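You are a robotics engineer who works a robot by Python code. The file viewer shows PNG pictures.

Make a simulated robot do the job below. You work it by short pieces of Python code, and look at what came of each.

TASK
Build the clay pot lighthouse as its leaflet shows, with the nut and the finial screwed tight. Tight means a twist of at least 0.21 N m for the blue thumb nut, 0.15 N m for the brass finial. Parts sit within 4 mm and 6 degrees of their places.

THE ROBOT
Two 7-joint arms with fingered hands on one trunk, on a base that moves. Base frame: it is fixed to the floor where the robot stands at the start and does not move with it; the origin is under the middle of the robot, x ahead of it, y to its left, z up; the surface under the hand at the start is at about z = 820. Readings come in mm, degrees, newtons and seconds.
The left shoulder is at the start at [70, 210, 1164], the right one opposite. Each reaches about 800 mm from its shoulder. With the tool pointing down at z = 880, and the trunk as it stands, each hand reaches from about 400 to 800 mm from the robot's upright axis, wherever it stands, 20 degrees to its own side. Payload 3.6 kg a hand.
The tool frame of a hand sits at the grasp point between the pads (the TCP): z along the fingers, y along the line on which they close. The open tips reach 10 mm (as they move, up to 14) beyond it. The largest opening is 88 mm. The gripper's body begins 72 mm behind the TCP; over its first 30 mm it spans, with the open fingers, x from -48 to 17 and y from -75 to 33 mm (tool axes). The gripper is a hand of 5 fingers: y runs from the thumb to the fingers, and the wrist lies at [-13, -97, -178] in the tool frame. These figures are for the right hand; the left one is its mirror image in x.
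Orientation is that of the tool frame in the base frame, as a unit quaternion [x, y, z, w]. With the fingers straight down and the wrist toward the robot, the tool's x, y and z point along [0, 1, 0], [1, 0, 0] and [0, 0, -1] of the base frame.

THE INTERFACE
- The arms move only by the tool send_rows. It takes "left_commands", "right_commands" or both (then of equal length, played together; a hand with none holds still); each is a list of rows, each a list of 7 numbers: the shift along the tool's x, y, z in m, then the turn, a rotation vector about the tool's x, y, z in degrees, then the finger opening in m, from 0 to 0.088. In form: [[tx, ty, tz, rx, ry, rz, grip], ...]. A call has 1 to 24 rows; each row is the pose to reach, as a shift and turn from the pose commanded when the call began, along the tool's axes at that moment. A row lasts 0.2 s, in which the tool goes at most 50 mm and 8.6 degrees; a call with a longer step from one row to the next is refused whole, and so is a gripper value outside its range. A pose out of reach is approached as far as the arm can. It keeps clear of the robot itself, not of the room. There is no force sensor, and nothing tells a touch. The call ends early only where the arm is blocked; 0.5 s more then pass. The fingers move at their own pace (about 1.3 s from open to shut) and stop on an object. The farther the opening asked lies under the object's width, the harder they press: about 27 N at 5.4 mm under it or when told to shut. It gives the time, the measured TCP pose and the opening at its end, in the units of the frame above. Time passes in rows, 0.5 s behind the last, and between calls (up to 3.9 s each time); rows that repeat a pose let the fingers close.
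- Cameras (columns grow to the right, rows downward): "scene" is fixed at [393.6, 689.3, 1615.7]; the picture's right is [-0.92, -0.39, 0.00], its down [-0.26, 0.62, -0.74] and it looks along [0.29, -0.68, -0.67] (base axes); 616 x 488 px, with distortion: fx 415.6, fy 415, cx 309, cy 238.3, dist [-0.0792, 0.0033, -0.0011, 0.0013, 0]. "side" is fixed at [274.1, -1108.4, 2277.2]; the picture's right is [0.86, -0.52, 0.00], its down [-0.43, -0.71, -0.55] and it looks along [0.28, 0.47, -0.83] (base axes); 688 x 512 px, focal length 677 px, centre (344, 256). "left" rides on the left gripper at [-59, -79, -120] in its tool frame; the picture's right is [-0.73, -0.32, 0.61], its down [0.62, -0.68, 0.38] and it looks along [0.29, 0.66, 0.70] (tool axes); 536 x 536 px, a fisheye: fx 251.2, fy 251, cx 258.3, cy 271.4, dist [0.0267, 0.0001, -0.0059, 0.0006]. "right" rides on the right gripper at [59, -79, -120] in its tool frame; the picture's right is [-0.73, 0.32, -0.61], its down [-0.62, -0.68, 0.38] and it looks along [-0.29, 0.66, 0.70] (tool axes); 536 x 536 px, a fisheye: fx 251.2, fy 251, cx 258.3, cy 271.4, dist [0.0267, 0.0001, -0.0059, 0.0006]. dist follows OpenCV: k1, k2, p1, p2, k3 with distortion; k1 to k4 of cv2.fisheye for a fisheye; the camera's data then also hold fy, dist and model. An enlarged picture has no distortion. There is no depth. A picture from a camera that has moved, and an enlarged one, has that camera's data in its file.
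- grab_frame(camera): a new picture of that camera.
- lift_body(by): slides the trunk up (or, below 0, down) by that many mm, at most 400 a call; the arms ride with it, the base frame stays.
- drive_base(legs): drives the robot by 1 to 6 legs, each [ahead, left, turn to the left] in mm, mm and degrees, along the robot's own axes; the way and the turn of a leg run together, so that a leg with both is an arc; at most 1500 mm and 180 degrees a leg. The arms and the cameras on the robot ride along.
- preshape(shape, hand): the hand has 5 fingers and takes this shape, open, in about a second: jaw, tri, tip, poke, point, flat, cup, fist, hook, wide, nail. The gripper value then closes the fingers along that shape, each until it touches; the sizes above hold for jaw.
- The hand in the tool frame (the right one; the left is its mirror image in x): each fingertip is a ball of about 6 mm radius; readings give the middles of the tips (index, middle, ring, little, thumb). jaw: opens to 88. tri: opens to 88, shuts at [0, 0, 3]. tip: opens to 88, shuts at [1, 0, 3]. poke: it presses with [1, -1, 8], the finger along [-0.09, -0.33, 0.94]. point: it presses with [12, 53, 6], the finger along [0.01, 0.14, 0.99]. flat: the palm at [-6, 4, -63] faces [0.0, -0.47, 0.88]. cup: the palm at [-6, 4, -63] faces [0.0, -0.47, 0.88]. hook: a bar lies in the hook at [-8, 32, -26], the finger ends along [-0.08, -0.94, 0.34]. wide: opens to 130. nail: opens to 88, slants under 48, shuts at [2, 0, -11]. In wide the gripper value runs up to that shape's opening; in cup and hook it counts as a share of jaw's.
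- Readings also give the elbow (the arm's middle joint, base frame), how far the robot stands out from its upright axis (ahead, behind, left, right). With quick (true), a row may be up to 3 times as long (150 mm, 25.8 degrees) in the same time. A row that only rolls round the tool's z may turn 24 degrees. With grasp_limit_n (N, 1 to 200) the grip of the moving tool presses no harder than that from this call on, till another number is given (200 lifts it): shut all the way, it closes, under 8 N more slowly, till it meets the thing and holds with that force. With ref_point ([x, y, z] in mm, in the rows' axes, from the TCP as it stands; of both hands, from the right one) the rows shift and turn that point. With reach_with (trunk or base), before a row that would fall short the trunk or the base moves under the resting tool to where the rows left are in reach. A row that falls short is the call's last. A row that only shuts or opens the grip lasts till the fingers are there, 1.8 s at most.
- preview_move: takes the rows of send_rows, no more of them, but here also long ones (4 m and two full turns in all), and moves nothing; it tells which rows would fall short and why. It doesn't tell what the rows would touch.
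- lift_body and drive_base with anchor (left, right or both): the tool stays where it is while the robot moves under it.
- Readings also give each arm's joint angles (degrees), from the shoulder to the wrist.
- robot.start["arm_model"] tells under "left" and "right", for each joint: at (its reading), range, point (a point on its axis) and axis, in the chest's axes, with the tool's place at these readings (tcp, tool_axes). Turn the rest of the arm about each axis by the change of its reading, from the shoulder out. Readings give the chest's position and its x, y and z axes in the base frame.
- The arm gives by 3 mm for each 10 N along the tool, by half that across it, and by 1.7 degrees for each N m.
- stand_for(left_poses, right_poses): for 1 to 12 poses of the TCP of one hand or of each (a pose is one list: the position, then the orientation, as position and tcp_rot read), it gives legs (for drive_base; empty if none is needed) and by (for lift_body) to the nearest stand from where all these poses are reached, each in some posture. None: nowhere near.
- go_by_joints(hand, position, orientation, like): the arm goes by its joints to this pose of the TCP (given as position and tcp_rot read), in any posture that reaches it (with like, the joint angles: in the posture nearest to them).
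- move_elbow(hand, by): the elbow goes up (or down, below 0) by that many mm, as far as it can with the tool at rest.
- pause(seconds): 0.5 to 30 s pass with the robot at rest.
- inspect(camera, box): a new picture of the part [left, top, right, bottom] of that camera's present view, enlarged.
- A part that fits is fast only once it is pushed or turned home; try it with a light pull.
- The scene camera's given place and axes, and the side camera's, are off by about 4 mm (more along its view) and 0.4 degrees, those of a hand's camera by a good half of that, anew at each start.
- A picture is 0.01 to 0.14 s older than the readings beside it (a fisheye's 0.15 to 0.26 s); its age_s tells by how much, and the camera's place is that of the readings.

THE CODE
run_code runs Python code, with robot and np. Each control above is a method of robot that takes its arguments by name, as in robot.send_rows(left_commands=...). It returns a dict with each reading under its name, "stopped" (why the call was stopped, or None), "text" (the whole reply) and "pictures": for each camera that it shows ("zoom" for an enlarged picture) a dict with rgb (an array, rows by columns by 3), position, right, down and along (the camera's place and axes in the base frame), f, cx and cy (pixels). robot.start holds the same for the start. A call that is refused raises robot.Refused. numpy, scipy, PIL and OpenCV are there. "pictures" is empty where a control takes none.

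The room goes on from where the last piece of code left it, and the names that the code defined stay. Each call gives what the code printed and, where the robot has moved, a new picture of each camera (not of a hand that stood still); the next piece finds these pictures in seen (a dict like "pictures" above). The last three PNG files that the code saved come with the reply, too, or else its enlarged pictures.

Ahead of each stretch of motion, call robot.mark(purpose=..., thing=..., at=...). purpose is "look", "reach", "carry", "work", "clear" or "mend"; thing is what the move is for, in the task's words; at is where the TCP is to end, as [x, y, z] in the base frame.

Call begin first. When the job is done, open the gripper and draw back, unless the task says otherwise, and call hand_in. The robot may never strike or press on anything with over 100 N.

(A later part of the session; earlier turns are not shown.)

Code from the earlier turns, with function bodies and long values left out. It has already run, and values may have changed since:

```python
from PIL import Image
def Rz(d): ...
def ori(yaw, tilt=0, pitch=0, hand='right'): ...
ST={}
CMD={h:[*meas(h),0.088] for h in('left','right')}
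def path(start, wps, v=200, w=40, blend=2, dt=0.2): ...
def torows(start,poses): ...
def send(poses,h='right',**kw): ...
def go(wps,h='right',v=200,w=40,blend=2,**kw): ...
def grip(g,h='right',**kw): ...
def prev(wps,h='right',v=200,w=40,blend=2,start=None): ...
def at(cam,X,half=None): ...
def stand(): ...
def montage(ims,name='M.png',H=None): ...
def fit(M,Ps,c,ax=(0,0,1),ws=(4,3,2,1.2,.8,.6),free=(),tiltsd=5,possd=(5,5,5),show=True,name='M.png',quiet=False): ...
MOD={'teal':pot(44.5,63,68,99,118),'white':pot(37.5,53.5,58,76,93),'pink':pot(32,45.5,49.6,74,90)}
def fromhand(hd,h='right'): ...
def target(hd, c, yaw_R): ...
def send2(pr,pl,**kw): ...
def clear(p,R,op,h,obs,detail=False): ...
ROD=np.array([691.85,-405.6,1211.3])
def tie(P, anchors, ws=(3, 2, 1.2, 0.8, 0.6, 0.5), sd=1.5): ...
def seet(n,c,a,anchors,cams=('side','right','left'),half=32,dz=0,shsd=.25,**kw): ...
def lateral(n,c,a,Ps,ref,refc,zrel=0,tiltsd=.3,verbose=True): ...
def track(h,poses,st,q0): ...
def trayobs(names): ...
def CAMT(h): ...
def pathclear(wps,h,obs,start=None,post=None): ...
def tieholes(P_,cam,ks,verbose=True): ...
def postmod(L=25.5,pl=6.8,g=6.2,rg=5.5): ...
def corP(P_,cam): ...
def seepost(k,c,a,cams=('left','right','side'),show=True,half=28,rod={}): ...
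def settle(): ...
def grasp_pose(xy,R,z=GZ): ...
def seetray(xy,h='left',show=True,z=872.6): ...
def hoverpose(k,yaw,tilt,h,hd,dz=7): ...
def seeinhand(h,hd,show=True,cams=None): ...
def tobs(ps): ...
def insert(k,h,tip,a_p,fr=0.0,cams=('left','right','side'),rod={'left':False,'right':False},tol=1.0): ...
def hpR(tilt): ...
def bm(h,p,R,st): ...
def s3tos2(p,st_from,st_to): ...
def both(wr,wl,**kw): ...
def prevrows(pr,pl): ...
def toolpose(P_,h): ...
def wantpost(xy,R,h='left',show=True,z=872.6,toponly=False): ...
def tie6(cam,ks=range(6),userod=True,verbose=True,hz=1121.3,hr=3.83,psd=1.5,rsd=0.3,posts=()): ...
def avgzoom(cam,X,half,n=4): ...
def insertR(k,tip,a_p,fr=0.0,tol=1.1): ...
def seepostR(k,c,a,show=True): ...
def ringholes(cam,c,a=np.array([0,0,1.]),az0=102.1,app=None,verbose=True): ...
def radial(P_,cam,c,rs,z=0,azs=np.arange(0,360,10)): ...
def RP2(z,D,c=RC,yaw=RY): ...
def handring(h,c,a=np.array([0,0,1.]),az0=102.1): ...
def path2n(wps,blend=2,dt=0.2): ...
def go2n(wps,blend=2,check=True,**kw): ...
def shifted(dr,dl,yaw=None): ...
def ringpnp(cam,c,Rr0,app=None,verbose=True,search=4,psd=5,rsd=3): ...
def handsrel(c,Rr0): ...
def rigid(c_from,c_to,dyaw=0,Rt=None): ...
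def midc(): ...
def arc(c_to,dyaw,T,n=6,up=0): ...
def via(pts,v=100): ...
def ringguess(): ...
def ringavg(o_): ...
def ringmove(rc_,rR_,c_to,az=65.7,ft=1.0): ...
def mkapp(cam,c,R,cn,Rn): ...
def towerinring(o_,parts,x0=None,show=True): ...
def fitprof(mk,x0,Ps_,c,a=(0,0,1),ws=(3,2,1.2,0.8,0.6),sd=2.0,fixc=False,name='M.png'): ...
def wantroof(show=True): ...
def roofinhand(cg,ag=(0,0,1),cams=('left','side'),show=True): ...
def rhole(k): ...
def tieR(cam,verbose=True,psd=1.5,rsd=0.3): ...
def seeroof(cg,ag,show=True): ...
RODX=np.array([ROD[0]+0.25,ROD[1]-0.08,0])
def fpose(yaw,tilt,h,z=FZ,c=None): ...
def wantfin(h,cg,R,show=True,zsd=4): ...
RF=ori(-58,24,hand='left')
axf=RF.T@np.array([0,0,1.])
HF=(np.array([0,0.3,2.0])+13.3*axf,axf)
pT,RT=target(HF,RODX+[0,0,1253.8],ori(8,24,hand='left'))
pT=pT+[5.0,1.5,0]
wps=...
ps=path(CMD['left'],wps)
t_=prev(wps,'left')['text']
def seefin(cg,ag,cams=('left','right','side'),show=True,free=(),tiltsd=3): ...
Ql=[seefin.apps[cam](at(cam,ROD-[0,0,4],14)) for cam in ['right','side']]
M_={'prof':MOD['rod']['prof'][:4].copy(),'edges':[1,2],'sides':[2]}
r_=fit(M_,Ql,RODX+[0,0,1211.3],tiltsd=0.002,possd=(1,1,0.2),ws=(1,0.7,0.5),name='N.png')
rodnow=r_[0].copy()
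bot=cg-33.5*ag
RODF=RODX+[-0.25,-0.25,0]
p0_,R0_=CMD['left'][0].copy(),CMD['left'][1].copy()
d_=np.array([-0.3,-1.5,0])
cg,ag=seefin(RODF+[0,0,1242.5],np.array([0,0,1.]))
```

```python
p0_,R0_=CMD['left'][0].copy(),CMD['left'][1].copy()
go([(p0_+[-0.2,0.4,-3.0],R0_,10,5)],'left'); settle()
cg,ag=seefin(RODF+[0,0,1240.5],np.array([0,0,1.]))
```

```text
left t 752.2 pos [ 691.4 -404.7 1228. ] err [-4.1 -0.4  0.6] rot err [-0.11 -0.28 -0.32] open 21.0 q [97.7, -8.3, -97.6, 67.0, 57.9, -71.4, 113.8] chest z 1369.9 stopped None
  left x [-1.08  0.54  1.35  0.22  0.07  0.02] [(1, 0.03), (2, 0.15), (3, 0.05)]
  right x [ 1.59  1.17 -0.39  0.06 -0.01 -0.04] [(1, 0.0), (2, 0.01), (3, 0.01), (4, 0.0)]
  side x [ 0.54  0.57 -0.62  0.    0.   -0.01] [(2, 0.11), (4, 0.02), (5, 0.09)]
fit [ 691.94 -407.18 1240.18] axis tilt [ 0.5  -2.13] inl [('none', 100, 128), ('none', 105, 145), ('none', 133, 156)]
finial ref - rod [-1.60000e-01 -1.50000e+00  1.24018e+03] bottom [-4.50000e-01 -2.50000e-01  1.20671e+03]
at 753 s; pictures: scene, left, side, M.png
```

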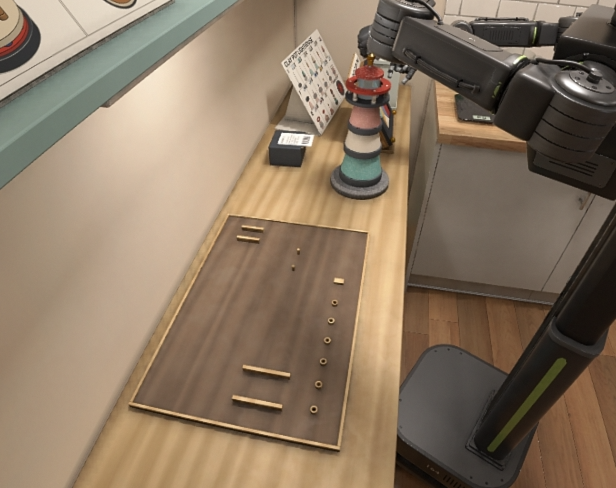

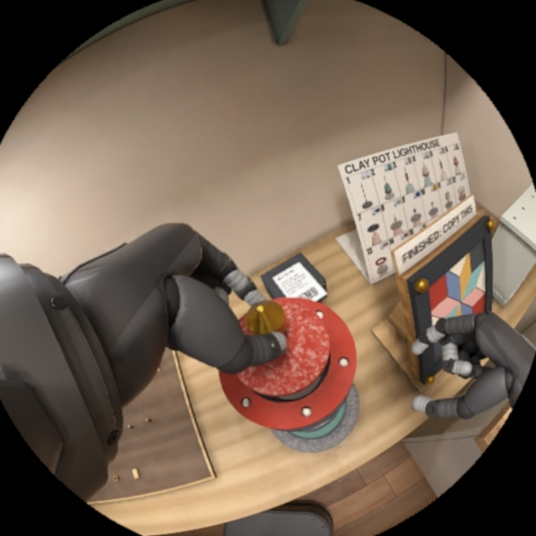

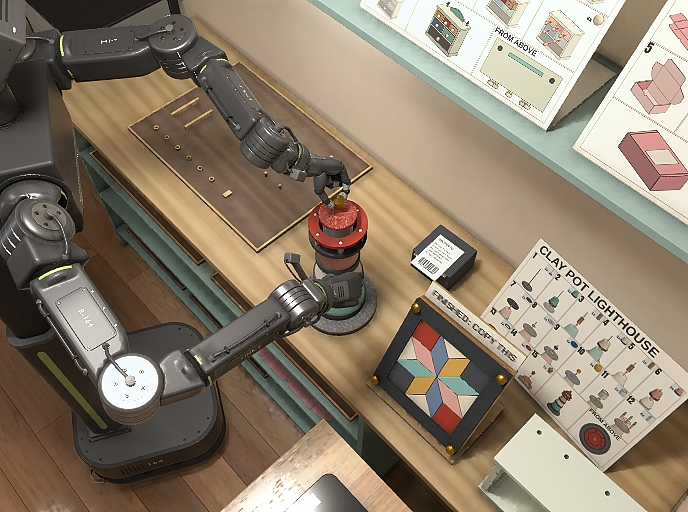

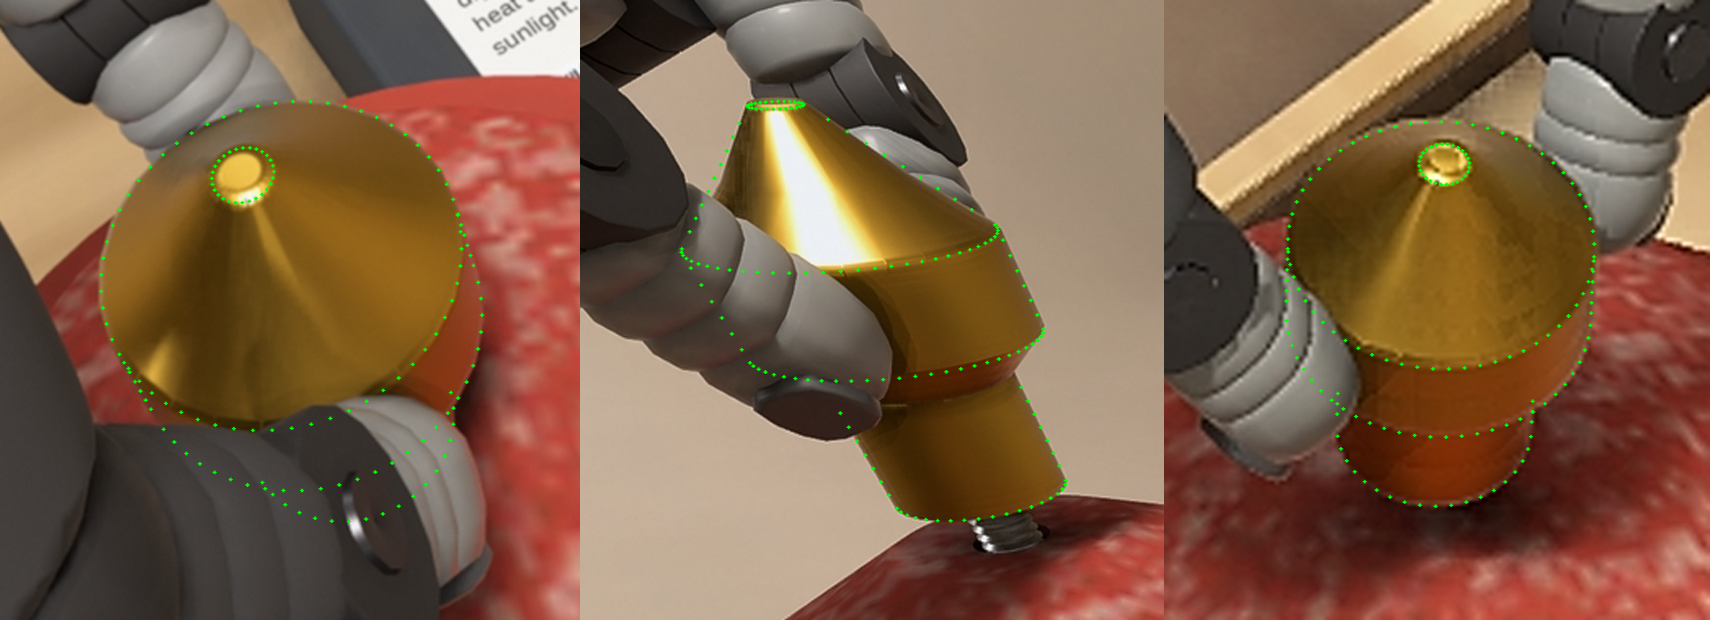

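```python
p0_,R0_=CMD['left'][0].copy(),CMD['left'][1].copy()
go([(p0_+[-0.1,0.7,-3.0],R0_,10,5)],'left'); settle()
cg,ag=seefin(RODF+[0,0,1238.2],np.array([0,0,1.]))
```

```text
left t 754.0 pos [ 691.2 -403.8 1226.2] err [-4.2 -0.2  1.8] rot err [-0.18 -0.4  -0.46] open 21.5 q [97.5, -8.2, -97.7, 67.2, 57.6, -71.2, 114.0] chest z 1370.0 stopped None
  left x [-1.09 -0.82  1.   -0.    0.08 -0.12] [(1, 0.03), (2, 0.14), (3, 0.05)]
  right x [ 1.43  1.22 -0.44  0.07 -0.04 -0.02] [(1, 0.01), (2, 0.02), (3, 0.03), (4, 0.01)]
  side x [ 0.51  0.68 -0.74 -0.   -0.   -0.  ] [(1, 0.12), (2, 0.11), (4, 0.03)]
fit [ 691.86 -405.9  1238.84] axis tilt [-0.35 -0.03] inl [('none', 96, 131), ('none', 107, 147), ('none', 126, 158)]
finial ref - rod [-2.40000e-01 -2.20000e-01  1.23884e+03] bottom [-3.00000e-02 -2.10000e-01  1.20534e+03]
at 755 s; pictures: scene, side, M.png
```

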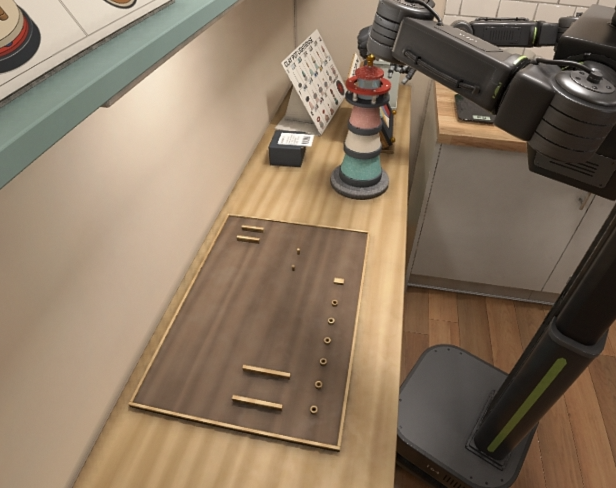

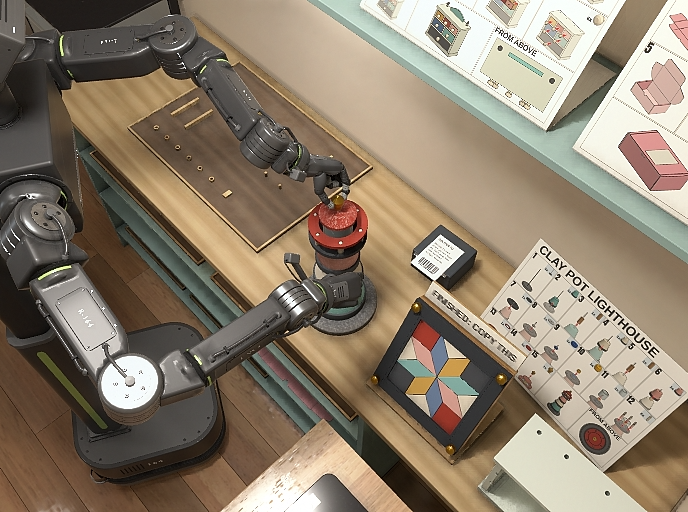

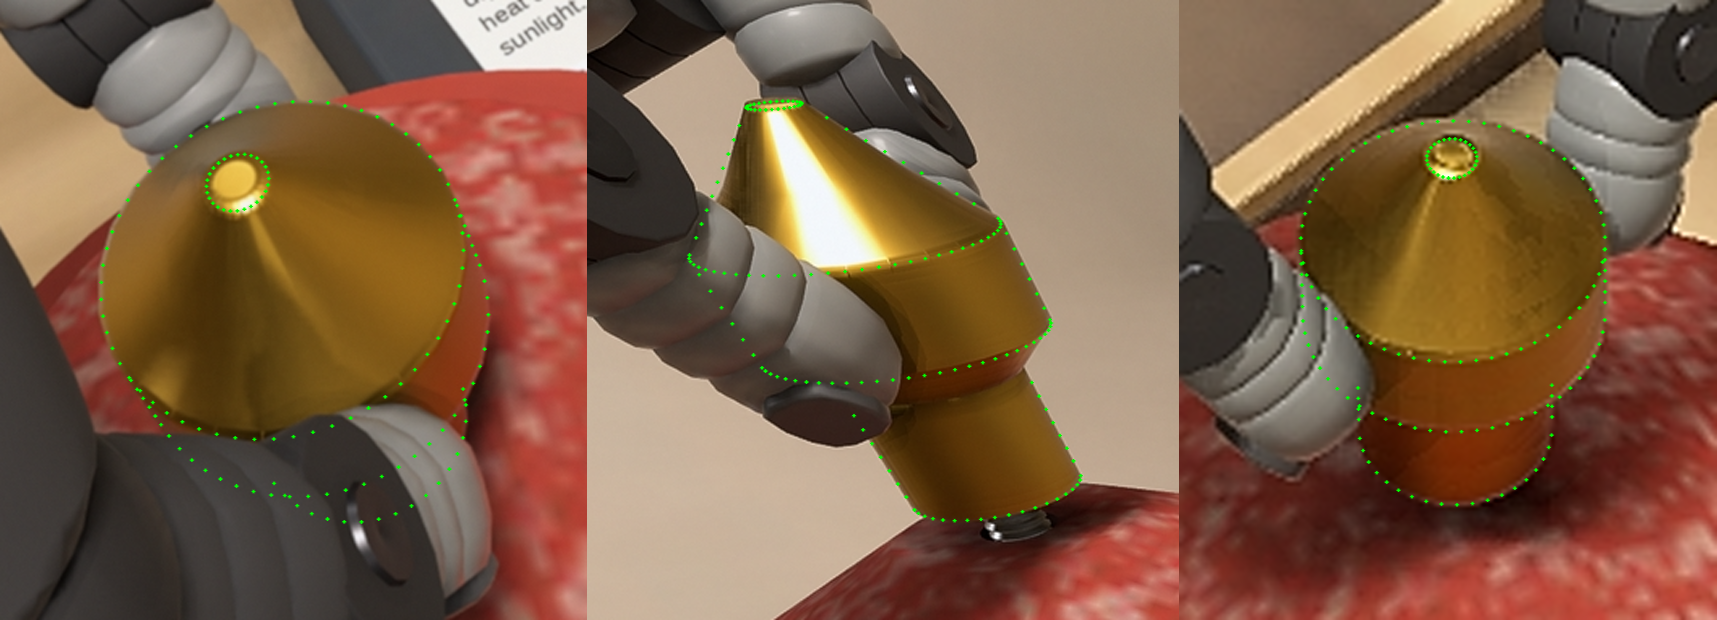

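```python
def turnposes(h,cen,dyaw,dz=0,dxy=(0,0),w=42,g=None):
    p,R,g0=CMD[h]; g=g0 if g is None else g/1000
    n=max(3,int(np.ceil(abs(dyaw)/(w*0.2)))+1)
    steps=np.ones(n); steps[0]=0.5; steps[-1]=0.5; f=np.cumsum(steps)/steps.sum()
    return [(cen+Rz(dyaw*t)@(p-cen)+np.array([dxy[0],dxy[1],dz])*t,Rz(dyaw*t)@R,g) for t in f]
cen=CMD['left'][0]+CMD['left'][1]@np.array([0,0.3,2.0])
ps=turnposes('left',cen,-68,dz=0.6,dxy=(0.3,0.8),w=40)
r=robot.preview_move(left_commands=torows(CMD['left'],ps)); print(r['text'][:60]); assert r['text'].startswith('every')
robot.mark(purpose='work',thing='screw the brass finial on',at=[float(x) for x in ps[-1][0]])
send(ps,'left'); settle()
cg,ag=seefin(RODF+[0,0,1238.6],np.array([0,0,1.]))
```

```text
every row is in reach
left fingertips at the last pose, as n
left t 757.1 pos [ 692.9 -403.9 1224.9] err [-3.8 -1.  -0.1] rot err [-0.16 -0.03 -0.1 ] open 21.3 q [86.9, -6.1, -79.0, 42.5, 100.7, -56.8, 4.7] chest z 1373.5 stopped None
  left x [-0.28  0.42 -0.14  0.07  0.04 -0.02] [(2, 0.0)]
  right x [ 1.52  1.3  -0.35  0.05 -0.   -0.05] [(1, 0.01), (2, 0.01), (3, 0.01), (4, 0.0)]
  side x [ 0.36  0.31 -0.32  0.   -0.   -0.01] [(2, 0.08), (4, 0.08)]
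fit [ 691.92 -405.8  1238.83] axis tilt [0.06 0.23] inl [('none', 78, 124), ('none', 126, 153), ('none', 122, 158)]
finial ref - rod [-1.80000e-01 -1.20000e-01  1.23883e+03] bottom [-2.10000e-01 -2.60000e-01  1.20533e+03]
at 758 s; pictures: scene, left, side, M.png
```

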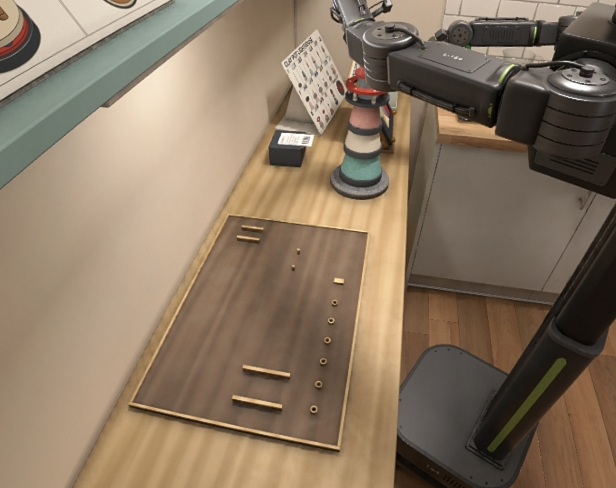

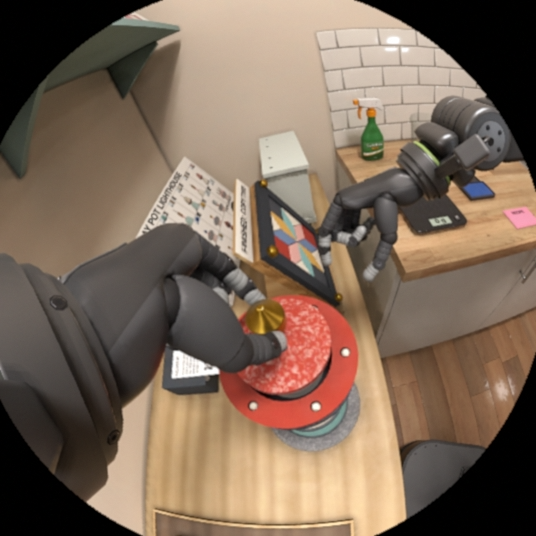

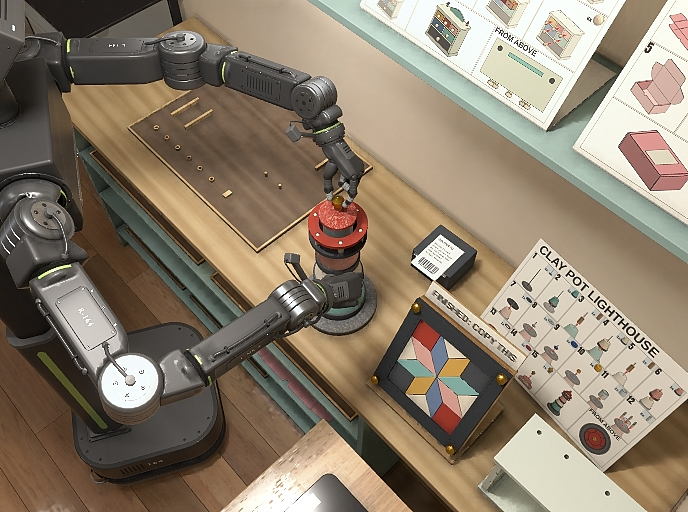

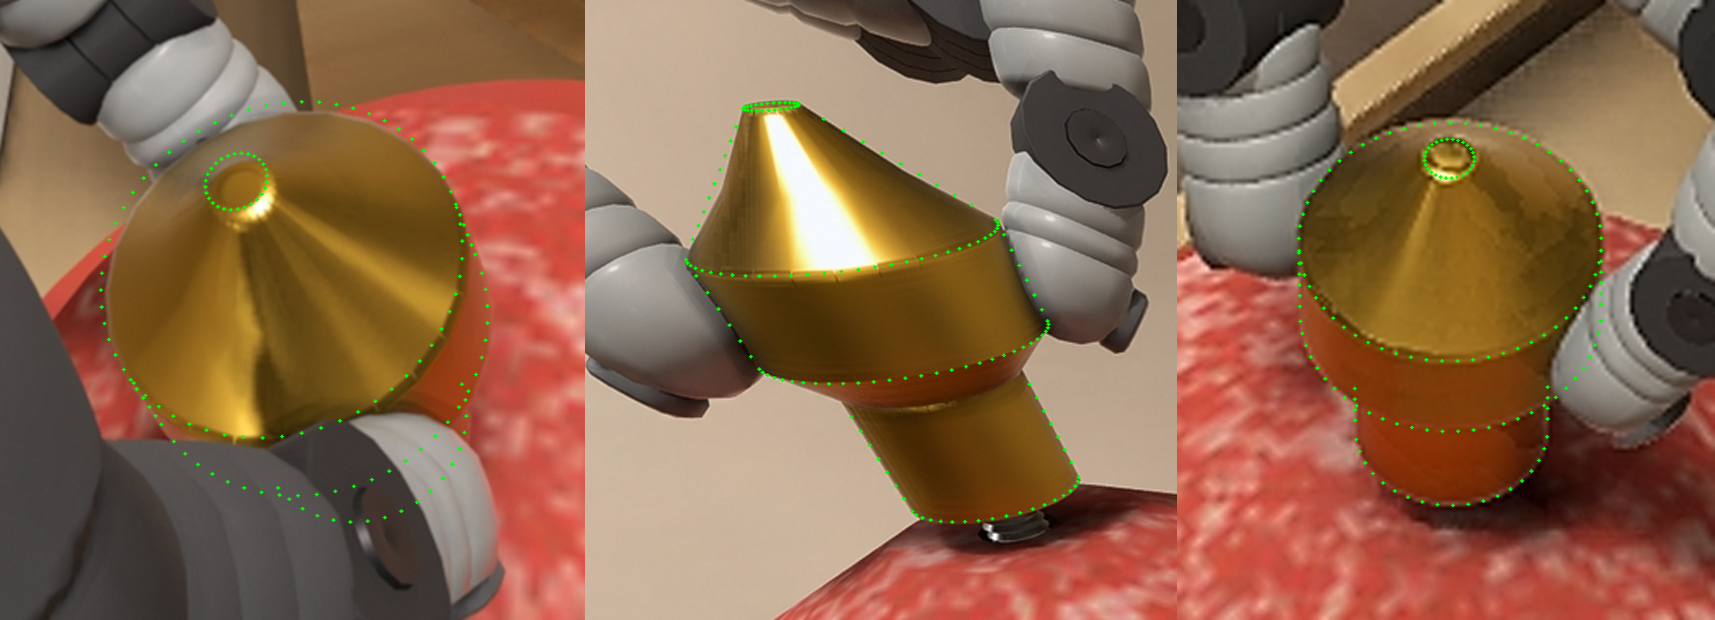

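```python
FT=20
OFFR2=np.array([2.5,1.5,-2.3])
def rpose(yaw,zref,dz=0):
    R=ori(yaw,FT); return np.array([RODF[0],RODF[1],zref-13.3+dz])-R@np.array([0,-0.7,3.0])+OFFR2,R
pl0,Rl0_=CMD['left'][0].copy(),CMD['left'][1].copy()
robot.mark(purpose='clear',thing='brass finial (left hand)',at=[752,-282,1145])
grip(36,'left')
o30=np.array([np.cos(np.radians(30)),np.sin(np.radians(30)),0])
wl=[(pl0+o30*22+[0,0,8],Rl0_,36,70),(pl0+o30*50+[0,45,8],ori(-48,29,hand='left'),38,160),((752,-282,1145),ori(-24,40,hand='left'),38,160)]
hvp,hvR=rpose(40,1238.8,20)
wr=[((640,-520,1190),ori(-10,34),38,90),((690,-490,1250),ori(22,25),36,130),(hvp+[8,-10,8],hvR,35,130),(hvp,hvR,35,60)]
pr,pl=both(wr,wl); print(len(pr))
TOBS=[(ROD[0],ROD[1],62,1111,1155.3),(ROD[0],ROD[1],39,1155,1187.2),(ROD[0],ROD[1],24,1187,1195),(ROD[0],ROD[1],12.3,1195,1230.2),(ROD[0],ROD[1],6,1230,1241)]
for h,ps in [('right',pr),('left',pl)]: print(h,np.array([clear(p,R,g*1000,h,TOBS,True) for p,R,g in ps]).min(0),track(h,ps,stand(),np.array(ST[h+'_joint angles'],float)))
print([round(np.linalg.norm(a[0]-b[0])) for a,b in zip(pr,pl)])
t_=prevrows(pr,pl); print(t_[:100])
sw=[rpose(y,1236)+(0.035,) for y in np.linspace(40,-70,14)]
print(np.array([clear(p,R,35,'right',TOBS,True) for p,R,g in [(p-OFFR2,R,g) for p,R,g in sw]]).min(0))
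print(track('right',sw,stand(),track('right',pr,stand(),np.array(ST['right_joint angles'],float))[0]))
```

```text
left t 759.2 pos [ 692.2 -403.6 1225. ] err [-4.5 -0.7 -0. ] rot err [ 0.01 -0.21 -0.12] open 36.1 q [86.9, -6.0, -79.1, 42.7, 100.6, -56.8, 4.9] chest z 1373.4 stopped None
14
right [52.1 50.9 43.1 10.3  8.7] (array([ 89.,  38., -80.,  62., 119., -75., -28.]), np.float64(0.0), 2, np.float64(8.0), np.float64(33.0))
left [53.8 31.2 23.5  7.1 13.9] (array([ 75.,  25., -86.,  77.,  73., -33.,  60.]), np.float64(0.0), 16, np.float64(13.0), np.float64(32.0))
[154, 158, 171, 193, 207, 213, 225, 236, 231, 211, 192, 177, 171, 169]
every row is in reach
left fingertips at the last pose, as now bent (base frame): [[769.0, -295.0, 1
[62.3 30.4 22.6  4.2  6.8]
(array([ 108.,   36., -112.,  102.,   61.,  -81.,  131.]), np.float64(1.3), 0, np.float64(16.0), np.float64(48.0))
at 759 s; pictures: scene, left, side
```

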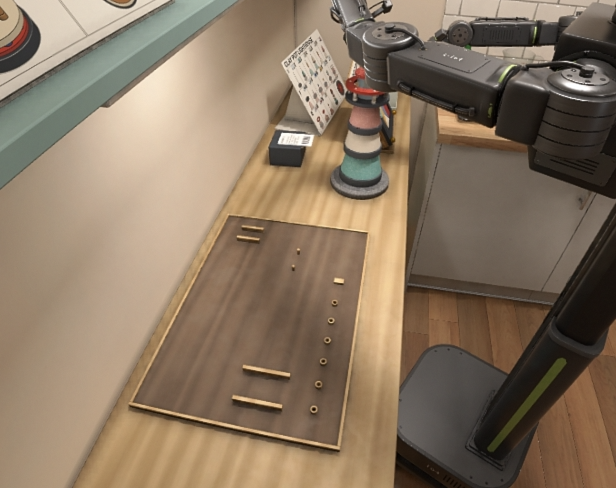

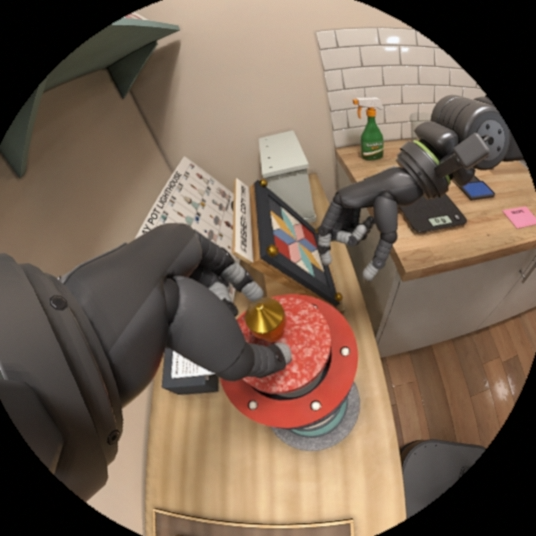

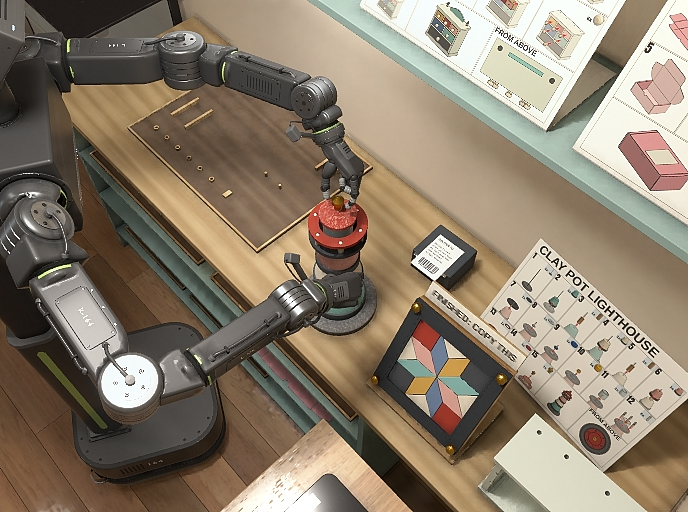

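```python
FT=24
hvp,hvR=rpose(36,1238.8,16)
wr=[((640,-520,1190),ori(-10,34),38,90),((690,-490,1248),ori(20,27),36,130),(hvp+[8,-11,8],hvR,35,130),(hvp,hvR,35,60)]
pr,pl=both(wr,wl)
for h,ps in [('right',pr),('left',pl)]: print(h,np.array([clear(p,R,g*1000,h,TOBS,True) for p,R,g in ps]).min(0))
t_=prevrows(pr,pl); assert t_.startswith('every')
robot.mark(purpose='reach',thing='brass finial (right hand)',at=[float(x) for x in rpose(36,1238.8)[0]])
send2(pr,pl); settle()
w_,perp,al_,cf_=wantfin('right',RODF+[0,0,1238.8],hvR,zsd=2)
im1=np.array(Image.open('M.png'))
montage([im1,at('left',RODF+[0,0,1222],35)['rgb']],'M.png',H=620)
```

```text
right [52.1 46.8 39.   7.   8.1]
left [53.8 31.2 23.5  7.1 13.9]
right t 763.1 pos [ 691.8 -406.7 1243.3] err [-3.8 -1.7  1.4] rot err [-0.12  0.07 -0.46] open 36.8 q [88.1, 41.1, -79.5, 64.0, 120.6, -73.6, -22.5] chest z 1371.4 stopped None
left t 763.1 pos [ 747.5 -282.4 1145.7] err [-4.5 -0.4  0.7] rot err [ 0.15 -0.1  -0.3 ] open 37.6 q [82.5, 24.6, -96.1, 79.1, 76.1, -27.7, 65.0] chest z 1371.4 stopped None
fit [ 689.5  -405.36 1240.53] axis tilt [-0. -0.] inl [('right', 98, 124)]
want [  0.37   0.94 -15.78] perp 0.54 along 0.85 tcp-cmd [-5.22 -1.87  3.81]
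at 764 s; pictures: scene, right, left, side, M.png
```

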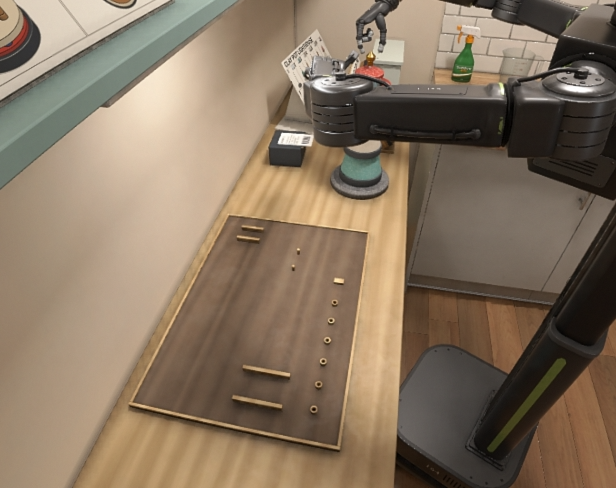

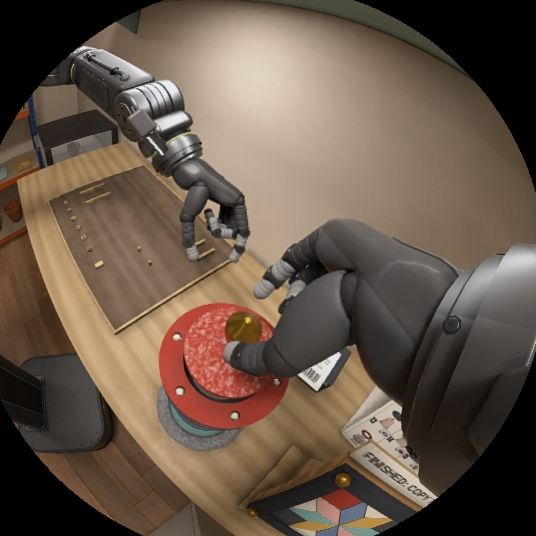

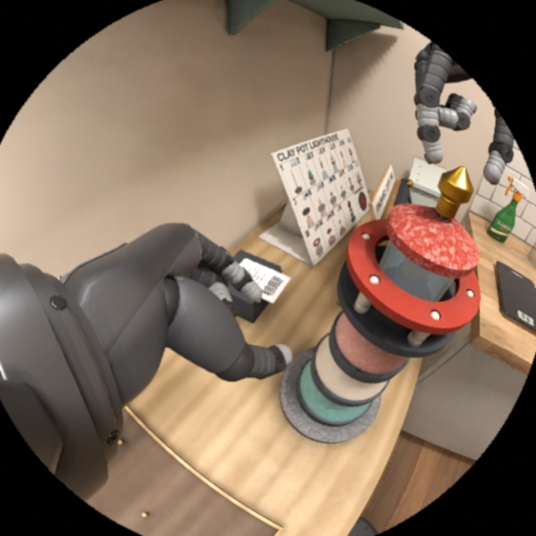

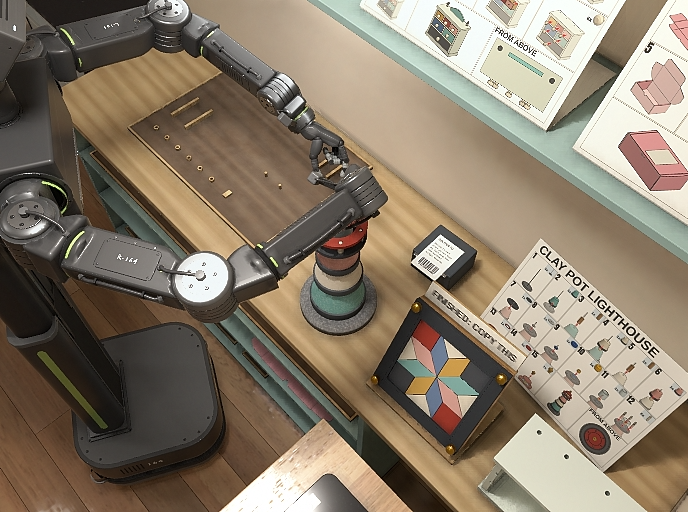

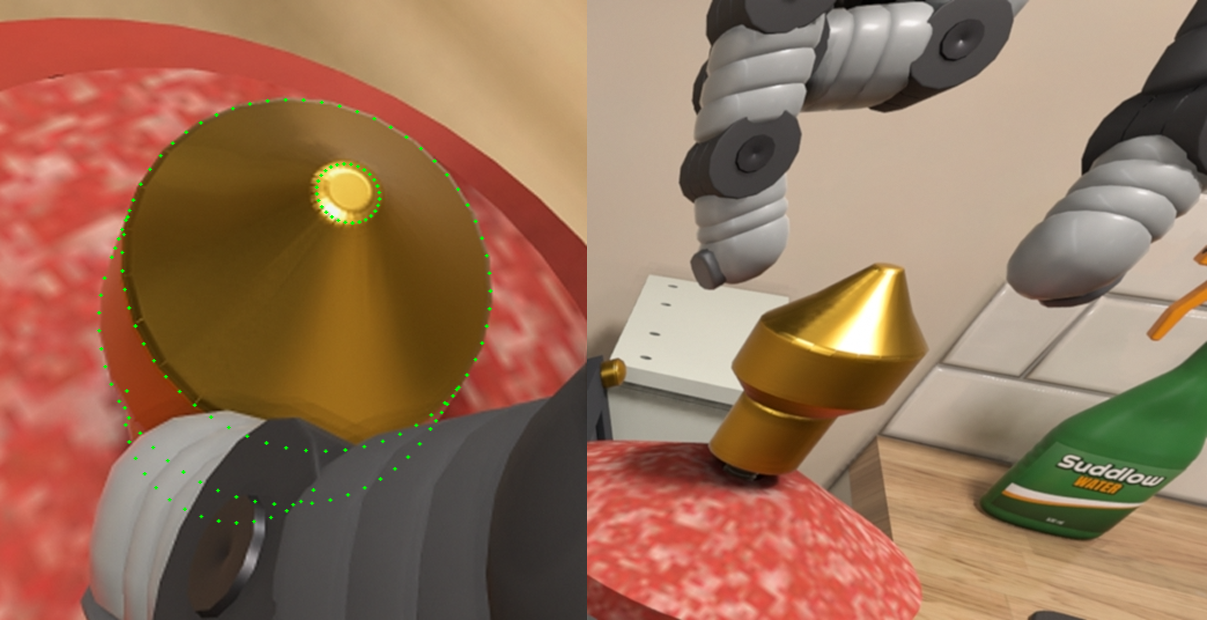

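```python
from PIL import Image
A=at('left',RODF+[0,0,1222],35); B=at('right',RODF+[0,0,1222],35)
Image.fromarray(np.hstack([A['rgb'],B['rgb']])).save('a.png')
p,R=rpose(36,1238.8,0)
p=p+np.array([0.4,0.9,0.2])
print(p, CMD['right'][0])
cen=np.array([RODF[0],RODF[1],0])
sv=CMD['right']
ps=[(p,R,0.035)]
for t in np.linspace(0,1,14)[1:]:
    ps.append((cen+Rz(-110*t)@(p-cen),Rz(-110*t)@R,0.035))
print(robot.preview_move(right_commands=torows(CMD['right'],ps))['text'])
```

```text
[ 696.0335333  -404.10572089 1226.14063637] [ 695.6335333  -405.00572089 1241.94063637]
every row is in reach
right fingertips at the last pose, as now bent (base frame): [[697.0, -435.0, 1226.0], [666.0, -415.0, 1262.0], [650.0, -417.0, 1263.0], [639.0, -419.0, 1263.0], [683.0, -388.0, 1227.0]]
at 764 s; pictures: scene, side, a.png
```

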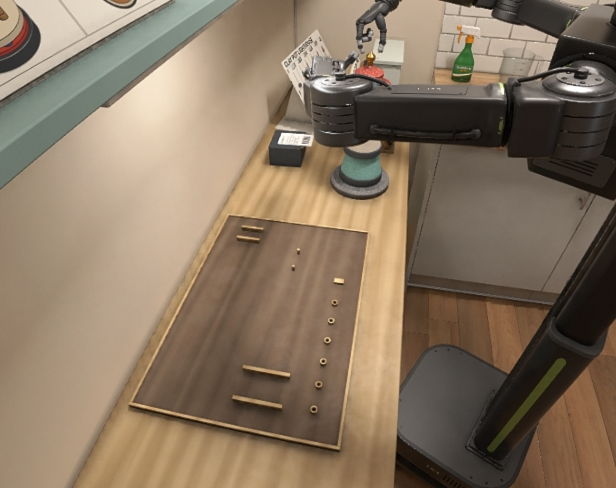

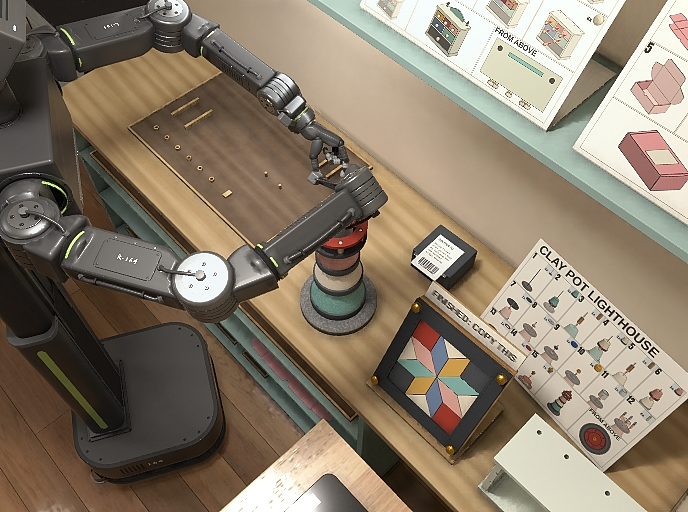

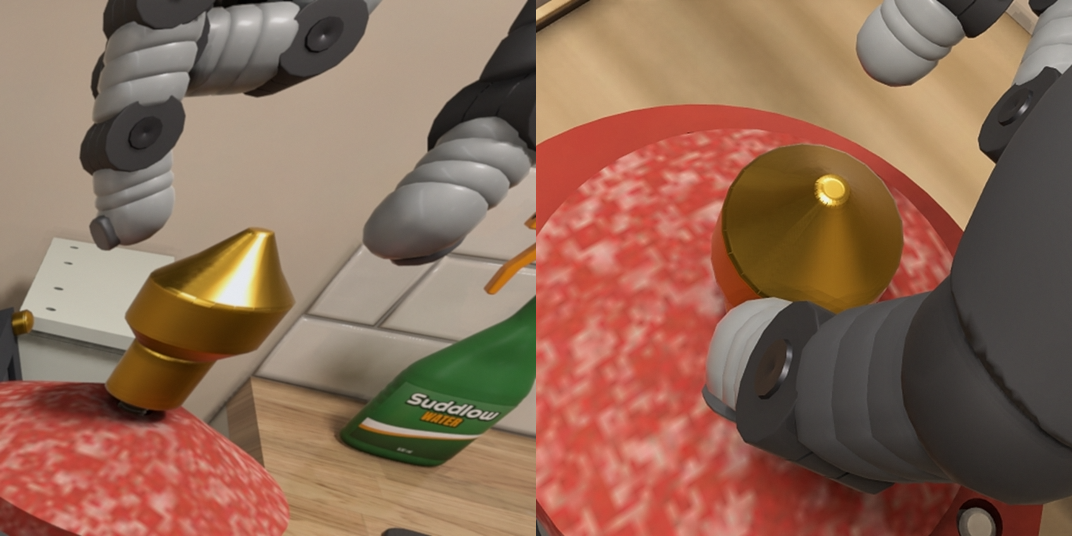

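```python
def finz(show=False,zg=None):
    P_=avgzoom('left',RODF+[0,0,1219],28,3)
    zg=finz.z if zg is None else zg
    r_=fit(MOD['fin'],[P_],finz.c+[0,0,zg-finz.c[2]],tiltsd=1.0,possd=(1,1,3),show=show)
    finz.z=r_[0][2]; finz.P=P_
    return r_[0]
finz.c=np.array([RODF[0],RODF[1],1238.8]); finz.z=1238.8
c0=finz(); finz.c=c0.copy(); FZ0=c0[2]; FP0=finz.P
OFFR2=OFFR2+np.array([0.4,0.9,0.2])
robot.mark(purpose='work',thing='brass finial',at=[float(v) for v in rpose(36,1238.8)[0]])
p,R=rpose(36,1238.8)
go([(p,R,35)],'right',v=60,blend=1)
settle()
w_=wantfin('right',np.array([RODF[0],RODF[1],1238.8]),R,show=False)
A=at('left',RODF+[0,0,1222],35); B=at('right',RODF+[0,0,1222],35)
Image.fromarray(np.hstack([A['rgb'],B['rgb']])).save('a.png')
```

```text
fit [ 691.86 -405.84 1236.84] axis tilt [ 0.12 -1.95] inl [('left', 134, 155)]
right t 764.7 pos [ 693.7 -405.1 1228.5] err [-2.3 -1.   2.4] rot err [-0.12  0.07 -0.46] open 36.8 q [86.4, 41.0, -79.3, 64.2, 120.1, -72.4, -23.2] chest z 1371.5 stopped None
fit [ 690.85 -406.23 1240.79] axis tilt [-0.  0.] inl [('right', 119, 140)]
want [ 0.06 -0.29 -0.92] perp -0.26 along -0.12 tcp-cmd [-3.96 -2.41  5.  ]
at 765 s; pictures: scene, right, side, a.png
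```

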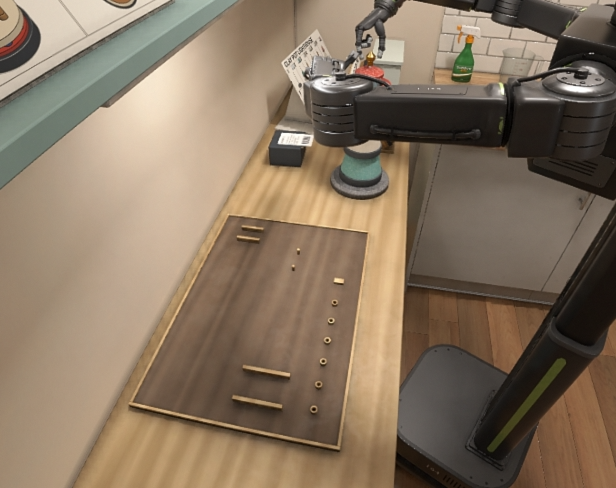

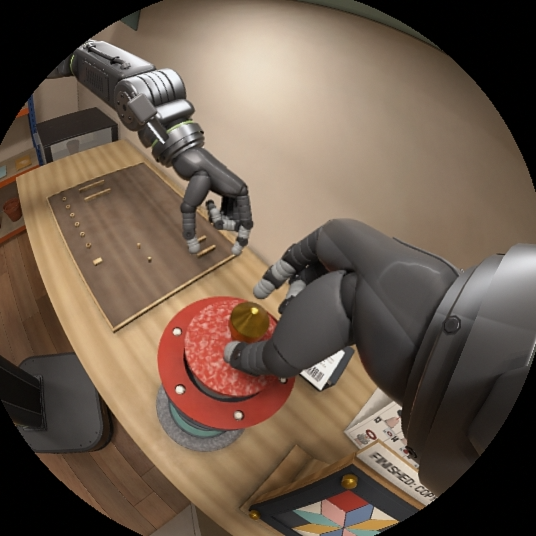

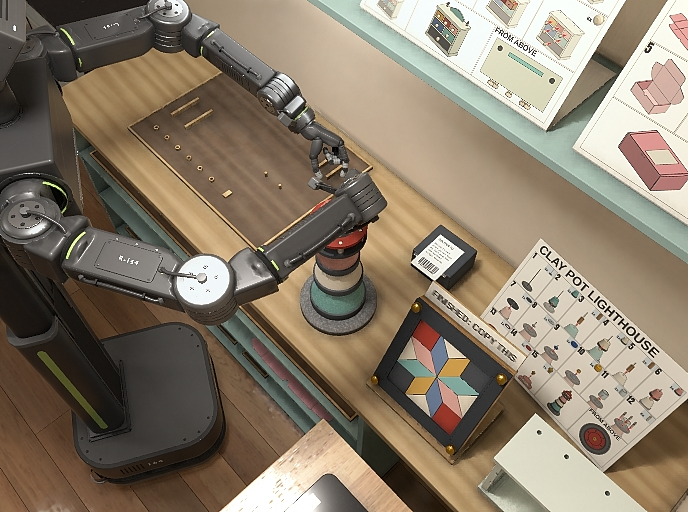

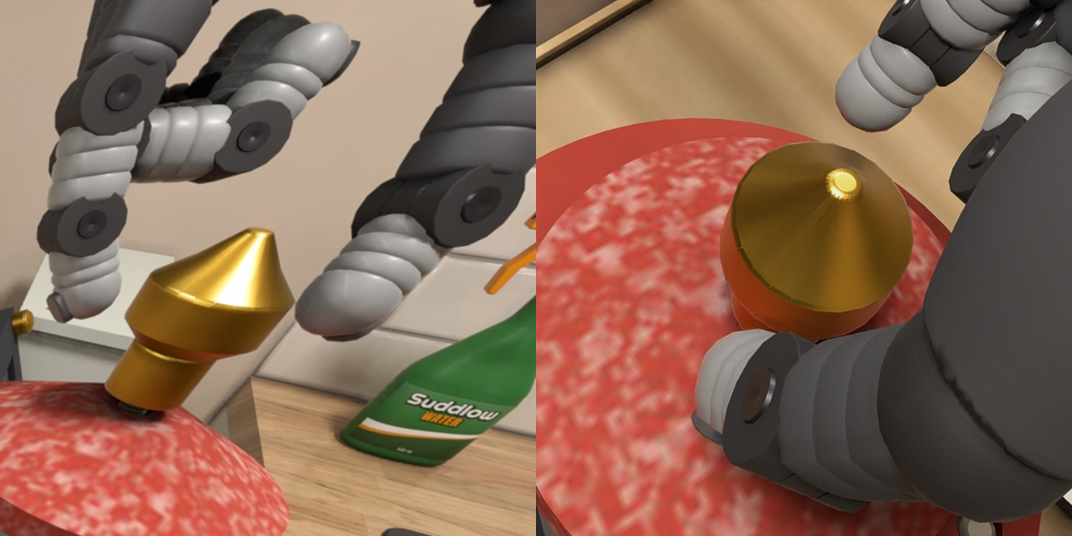

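```python
def yawrows(y0,y1,z0,z1,g,w=42,off0=np.zeros(3),off1=np.zeros(3)):
    n=max(3,int(np.ceil(abs(y1-y0)/(w*0.2)))+1)
    steps=np.ones(n); steps[0]=0.5; steps[-1]=0.5; f=np.cumsum(steps)/steps.sum()
    out=[]
    for t in f:
        p,R=rpose(y0+(y1-y0)*t,z0+(z1-z0)*t); out.append((p+off0*(1-t)+off1*t,R,g/1000))
    return out
robot.mark(purpose='work',thing='brass finial',at=[float(v) for v in rpose(-64,1237.6)[0]])
p,R,_=CMD['right']
send([(p,R,0.012)]+yawrows(36,-64,1238.8,1237.4,12),'right',grasp_limit_n=12)
settle()
c1=finz(show=True); print('dz',c1[2]-FZ0)
A=at('left',RODF+[0,0,1222],35); B=at('right',RODF+[0,0,1222],35)
Image.fromarray(np.hstack([A['rgb'],B['rgb']])).save('a.png')
```

```text
right t 769.0 pos [ 690.2 -405.4 1227.5] err [-3.8 -0.7  2.8] rot err [-0.08  0.19 -0.25] open 22.5 q [104.9, 43.2, -105.9, 107.3, 54.9, -79.3, 127.4] chest z 1370.9 stopped None
fit [ 692.49 -405.81 1236.6 ] axis tilt [ 0.32 -1.45] inl [('left', 110, 147)]
dz -0.24584460166852296
at 770 s; pictures: scene, right, side, M.png, a.png
```

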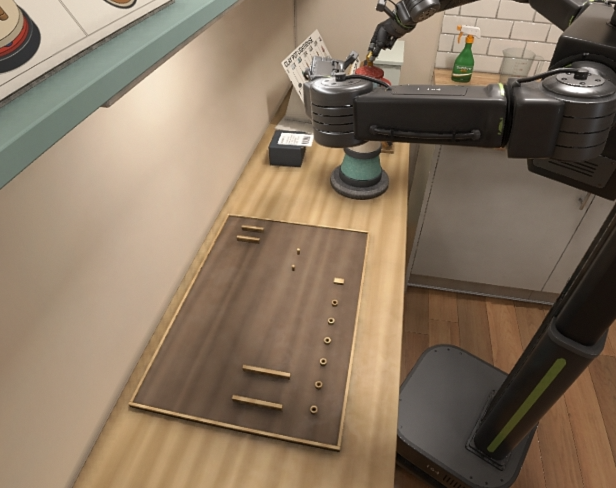

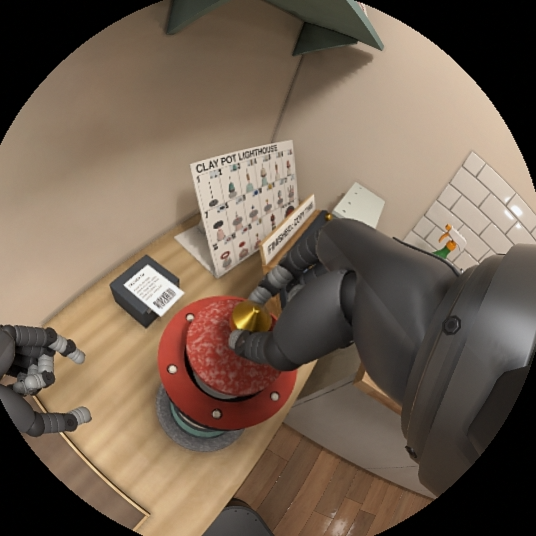

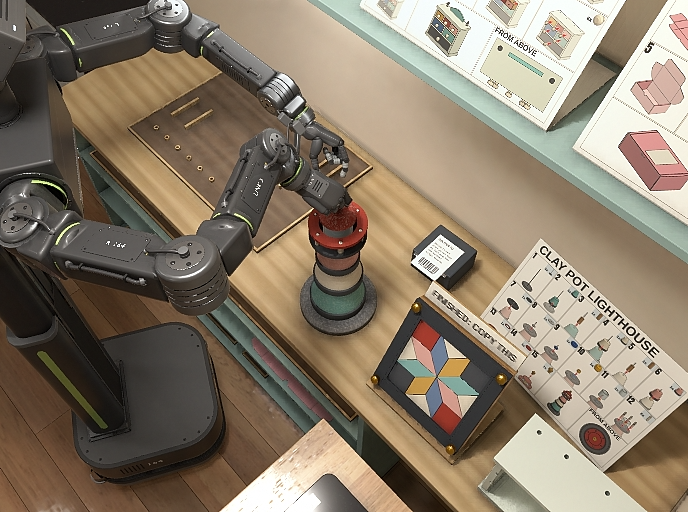

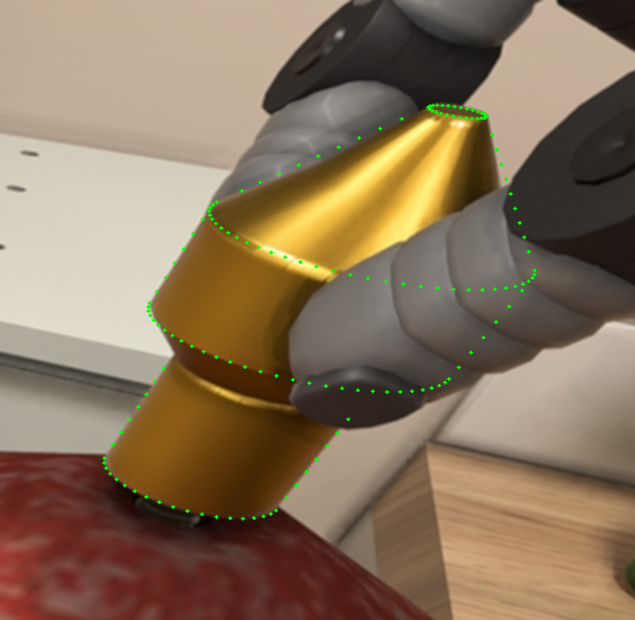

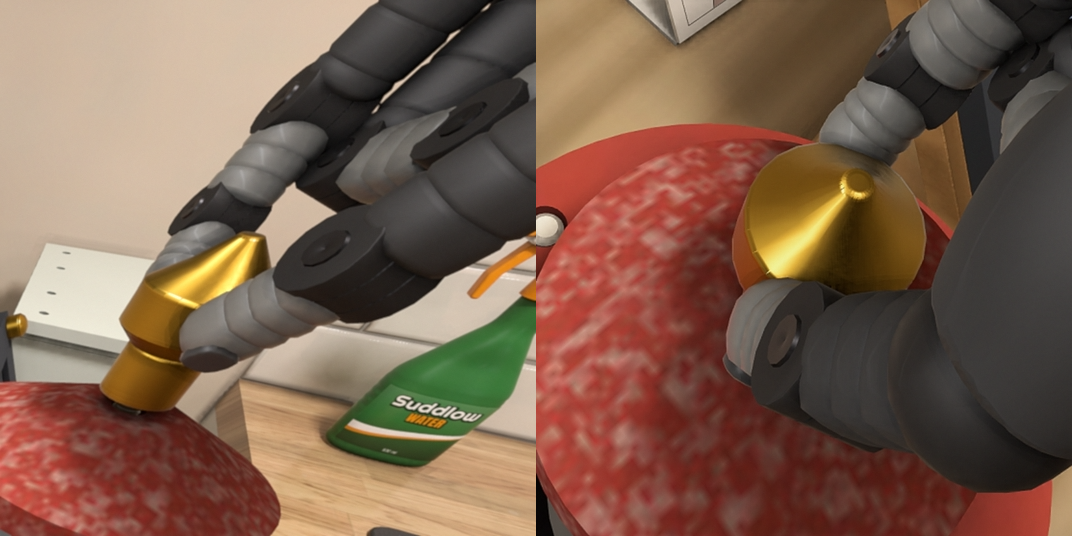

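```python
grip(33,'right')
settle()
c1=finz(); print('dz',c1[2]-FZ0)
w_=wantfin('right',np.array([RODF[0],RODF[1],1238.5]),CMD['right'][1],show=False)
A=at('left',RODF+[0,0,1222],35); B=at('right',RODF+[0,0,1222],35)
Image.fromarray(np.hstack([A['rgb'],B['rgb']])).save('a.png')
```

```text
right t 771.1 pos [ 690.8 -406.4 1228.4] err [-3.2 -1.7  3.7] rot err [-0.13  0.17 -0.04] open 34.2 q [104.8, 43.3, -105.8, 107.2, 54.9, -79.2, 127.2] chest z 1371.1 stopped None
fit [ 692.55 -405.84 1236.6 ] axis tilt [ 0.22 -1.47] inl [('left', 111, 144)]
dz -0.24532703532577216
fit [ 690.58 -405.87 1241.62] axis tilt [-0.  0.] inl [('right', 116, 141)]
want [ 0.08 -0.35  0.84] perp -0.08 along 0.35 tcp-cmd [-4.25 -1.99  5.48]
at 772 s; pictures: scene, right, side, a.png
```

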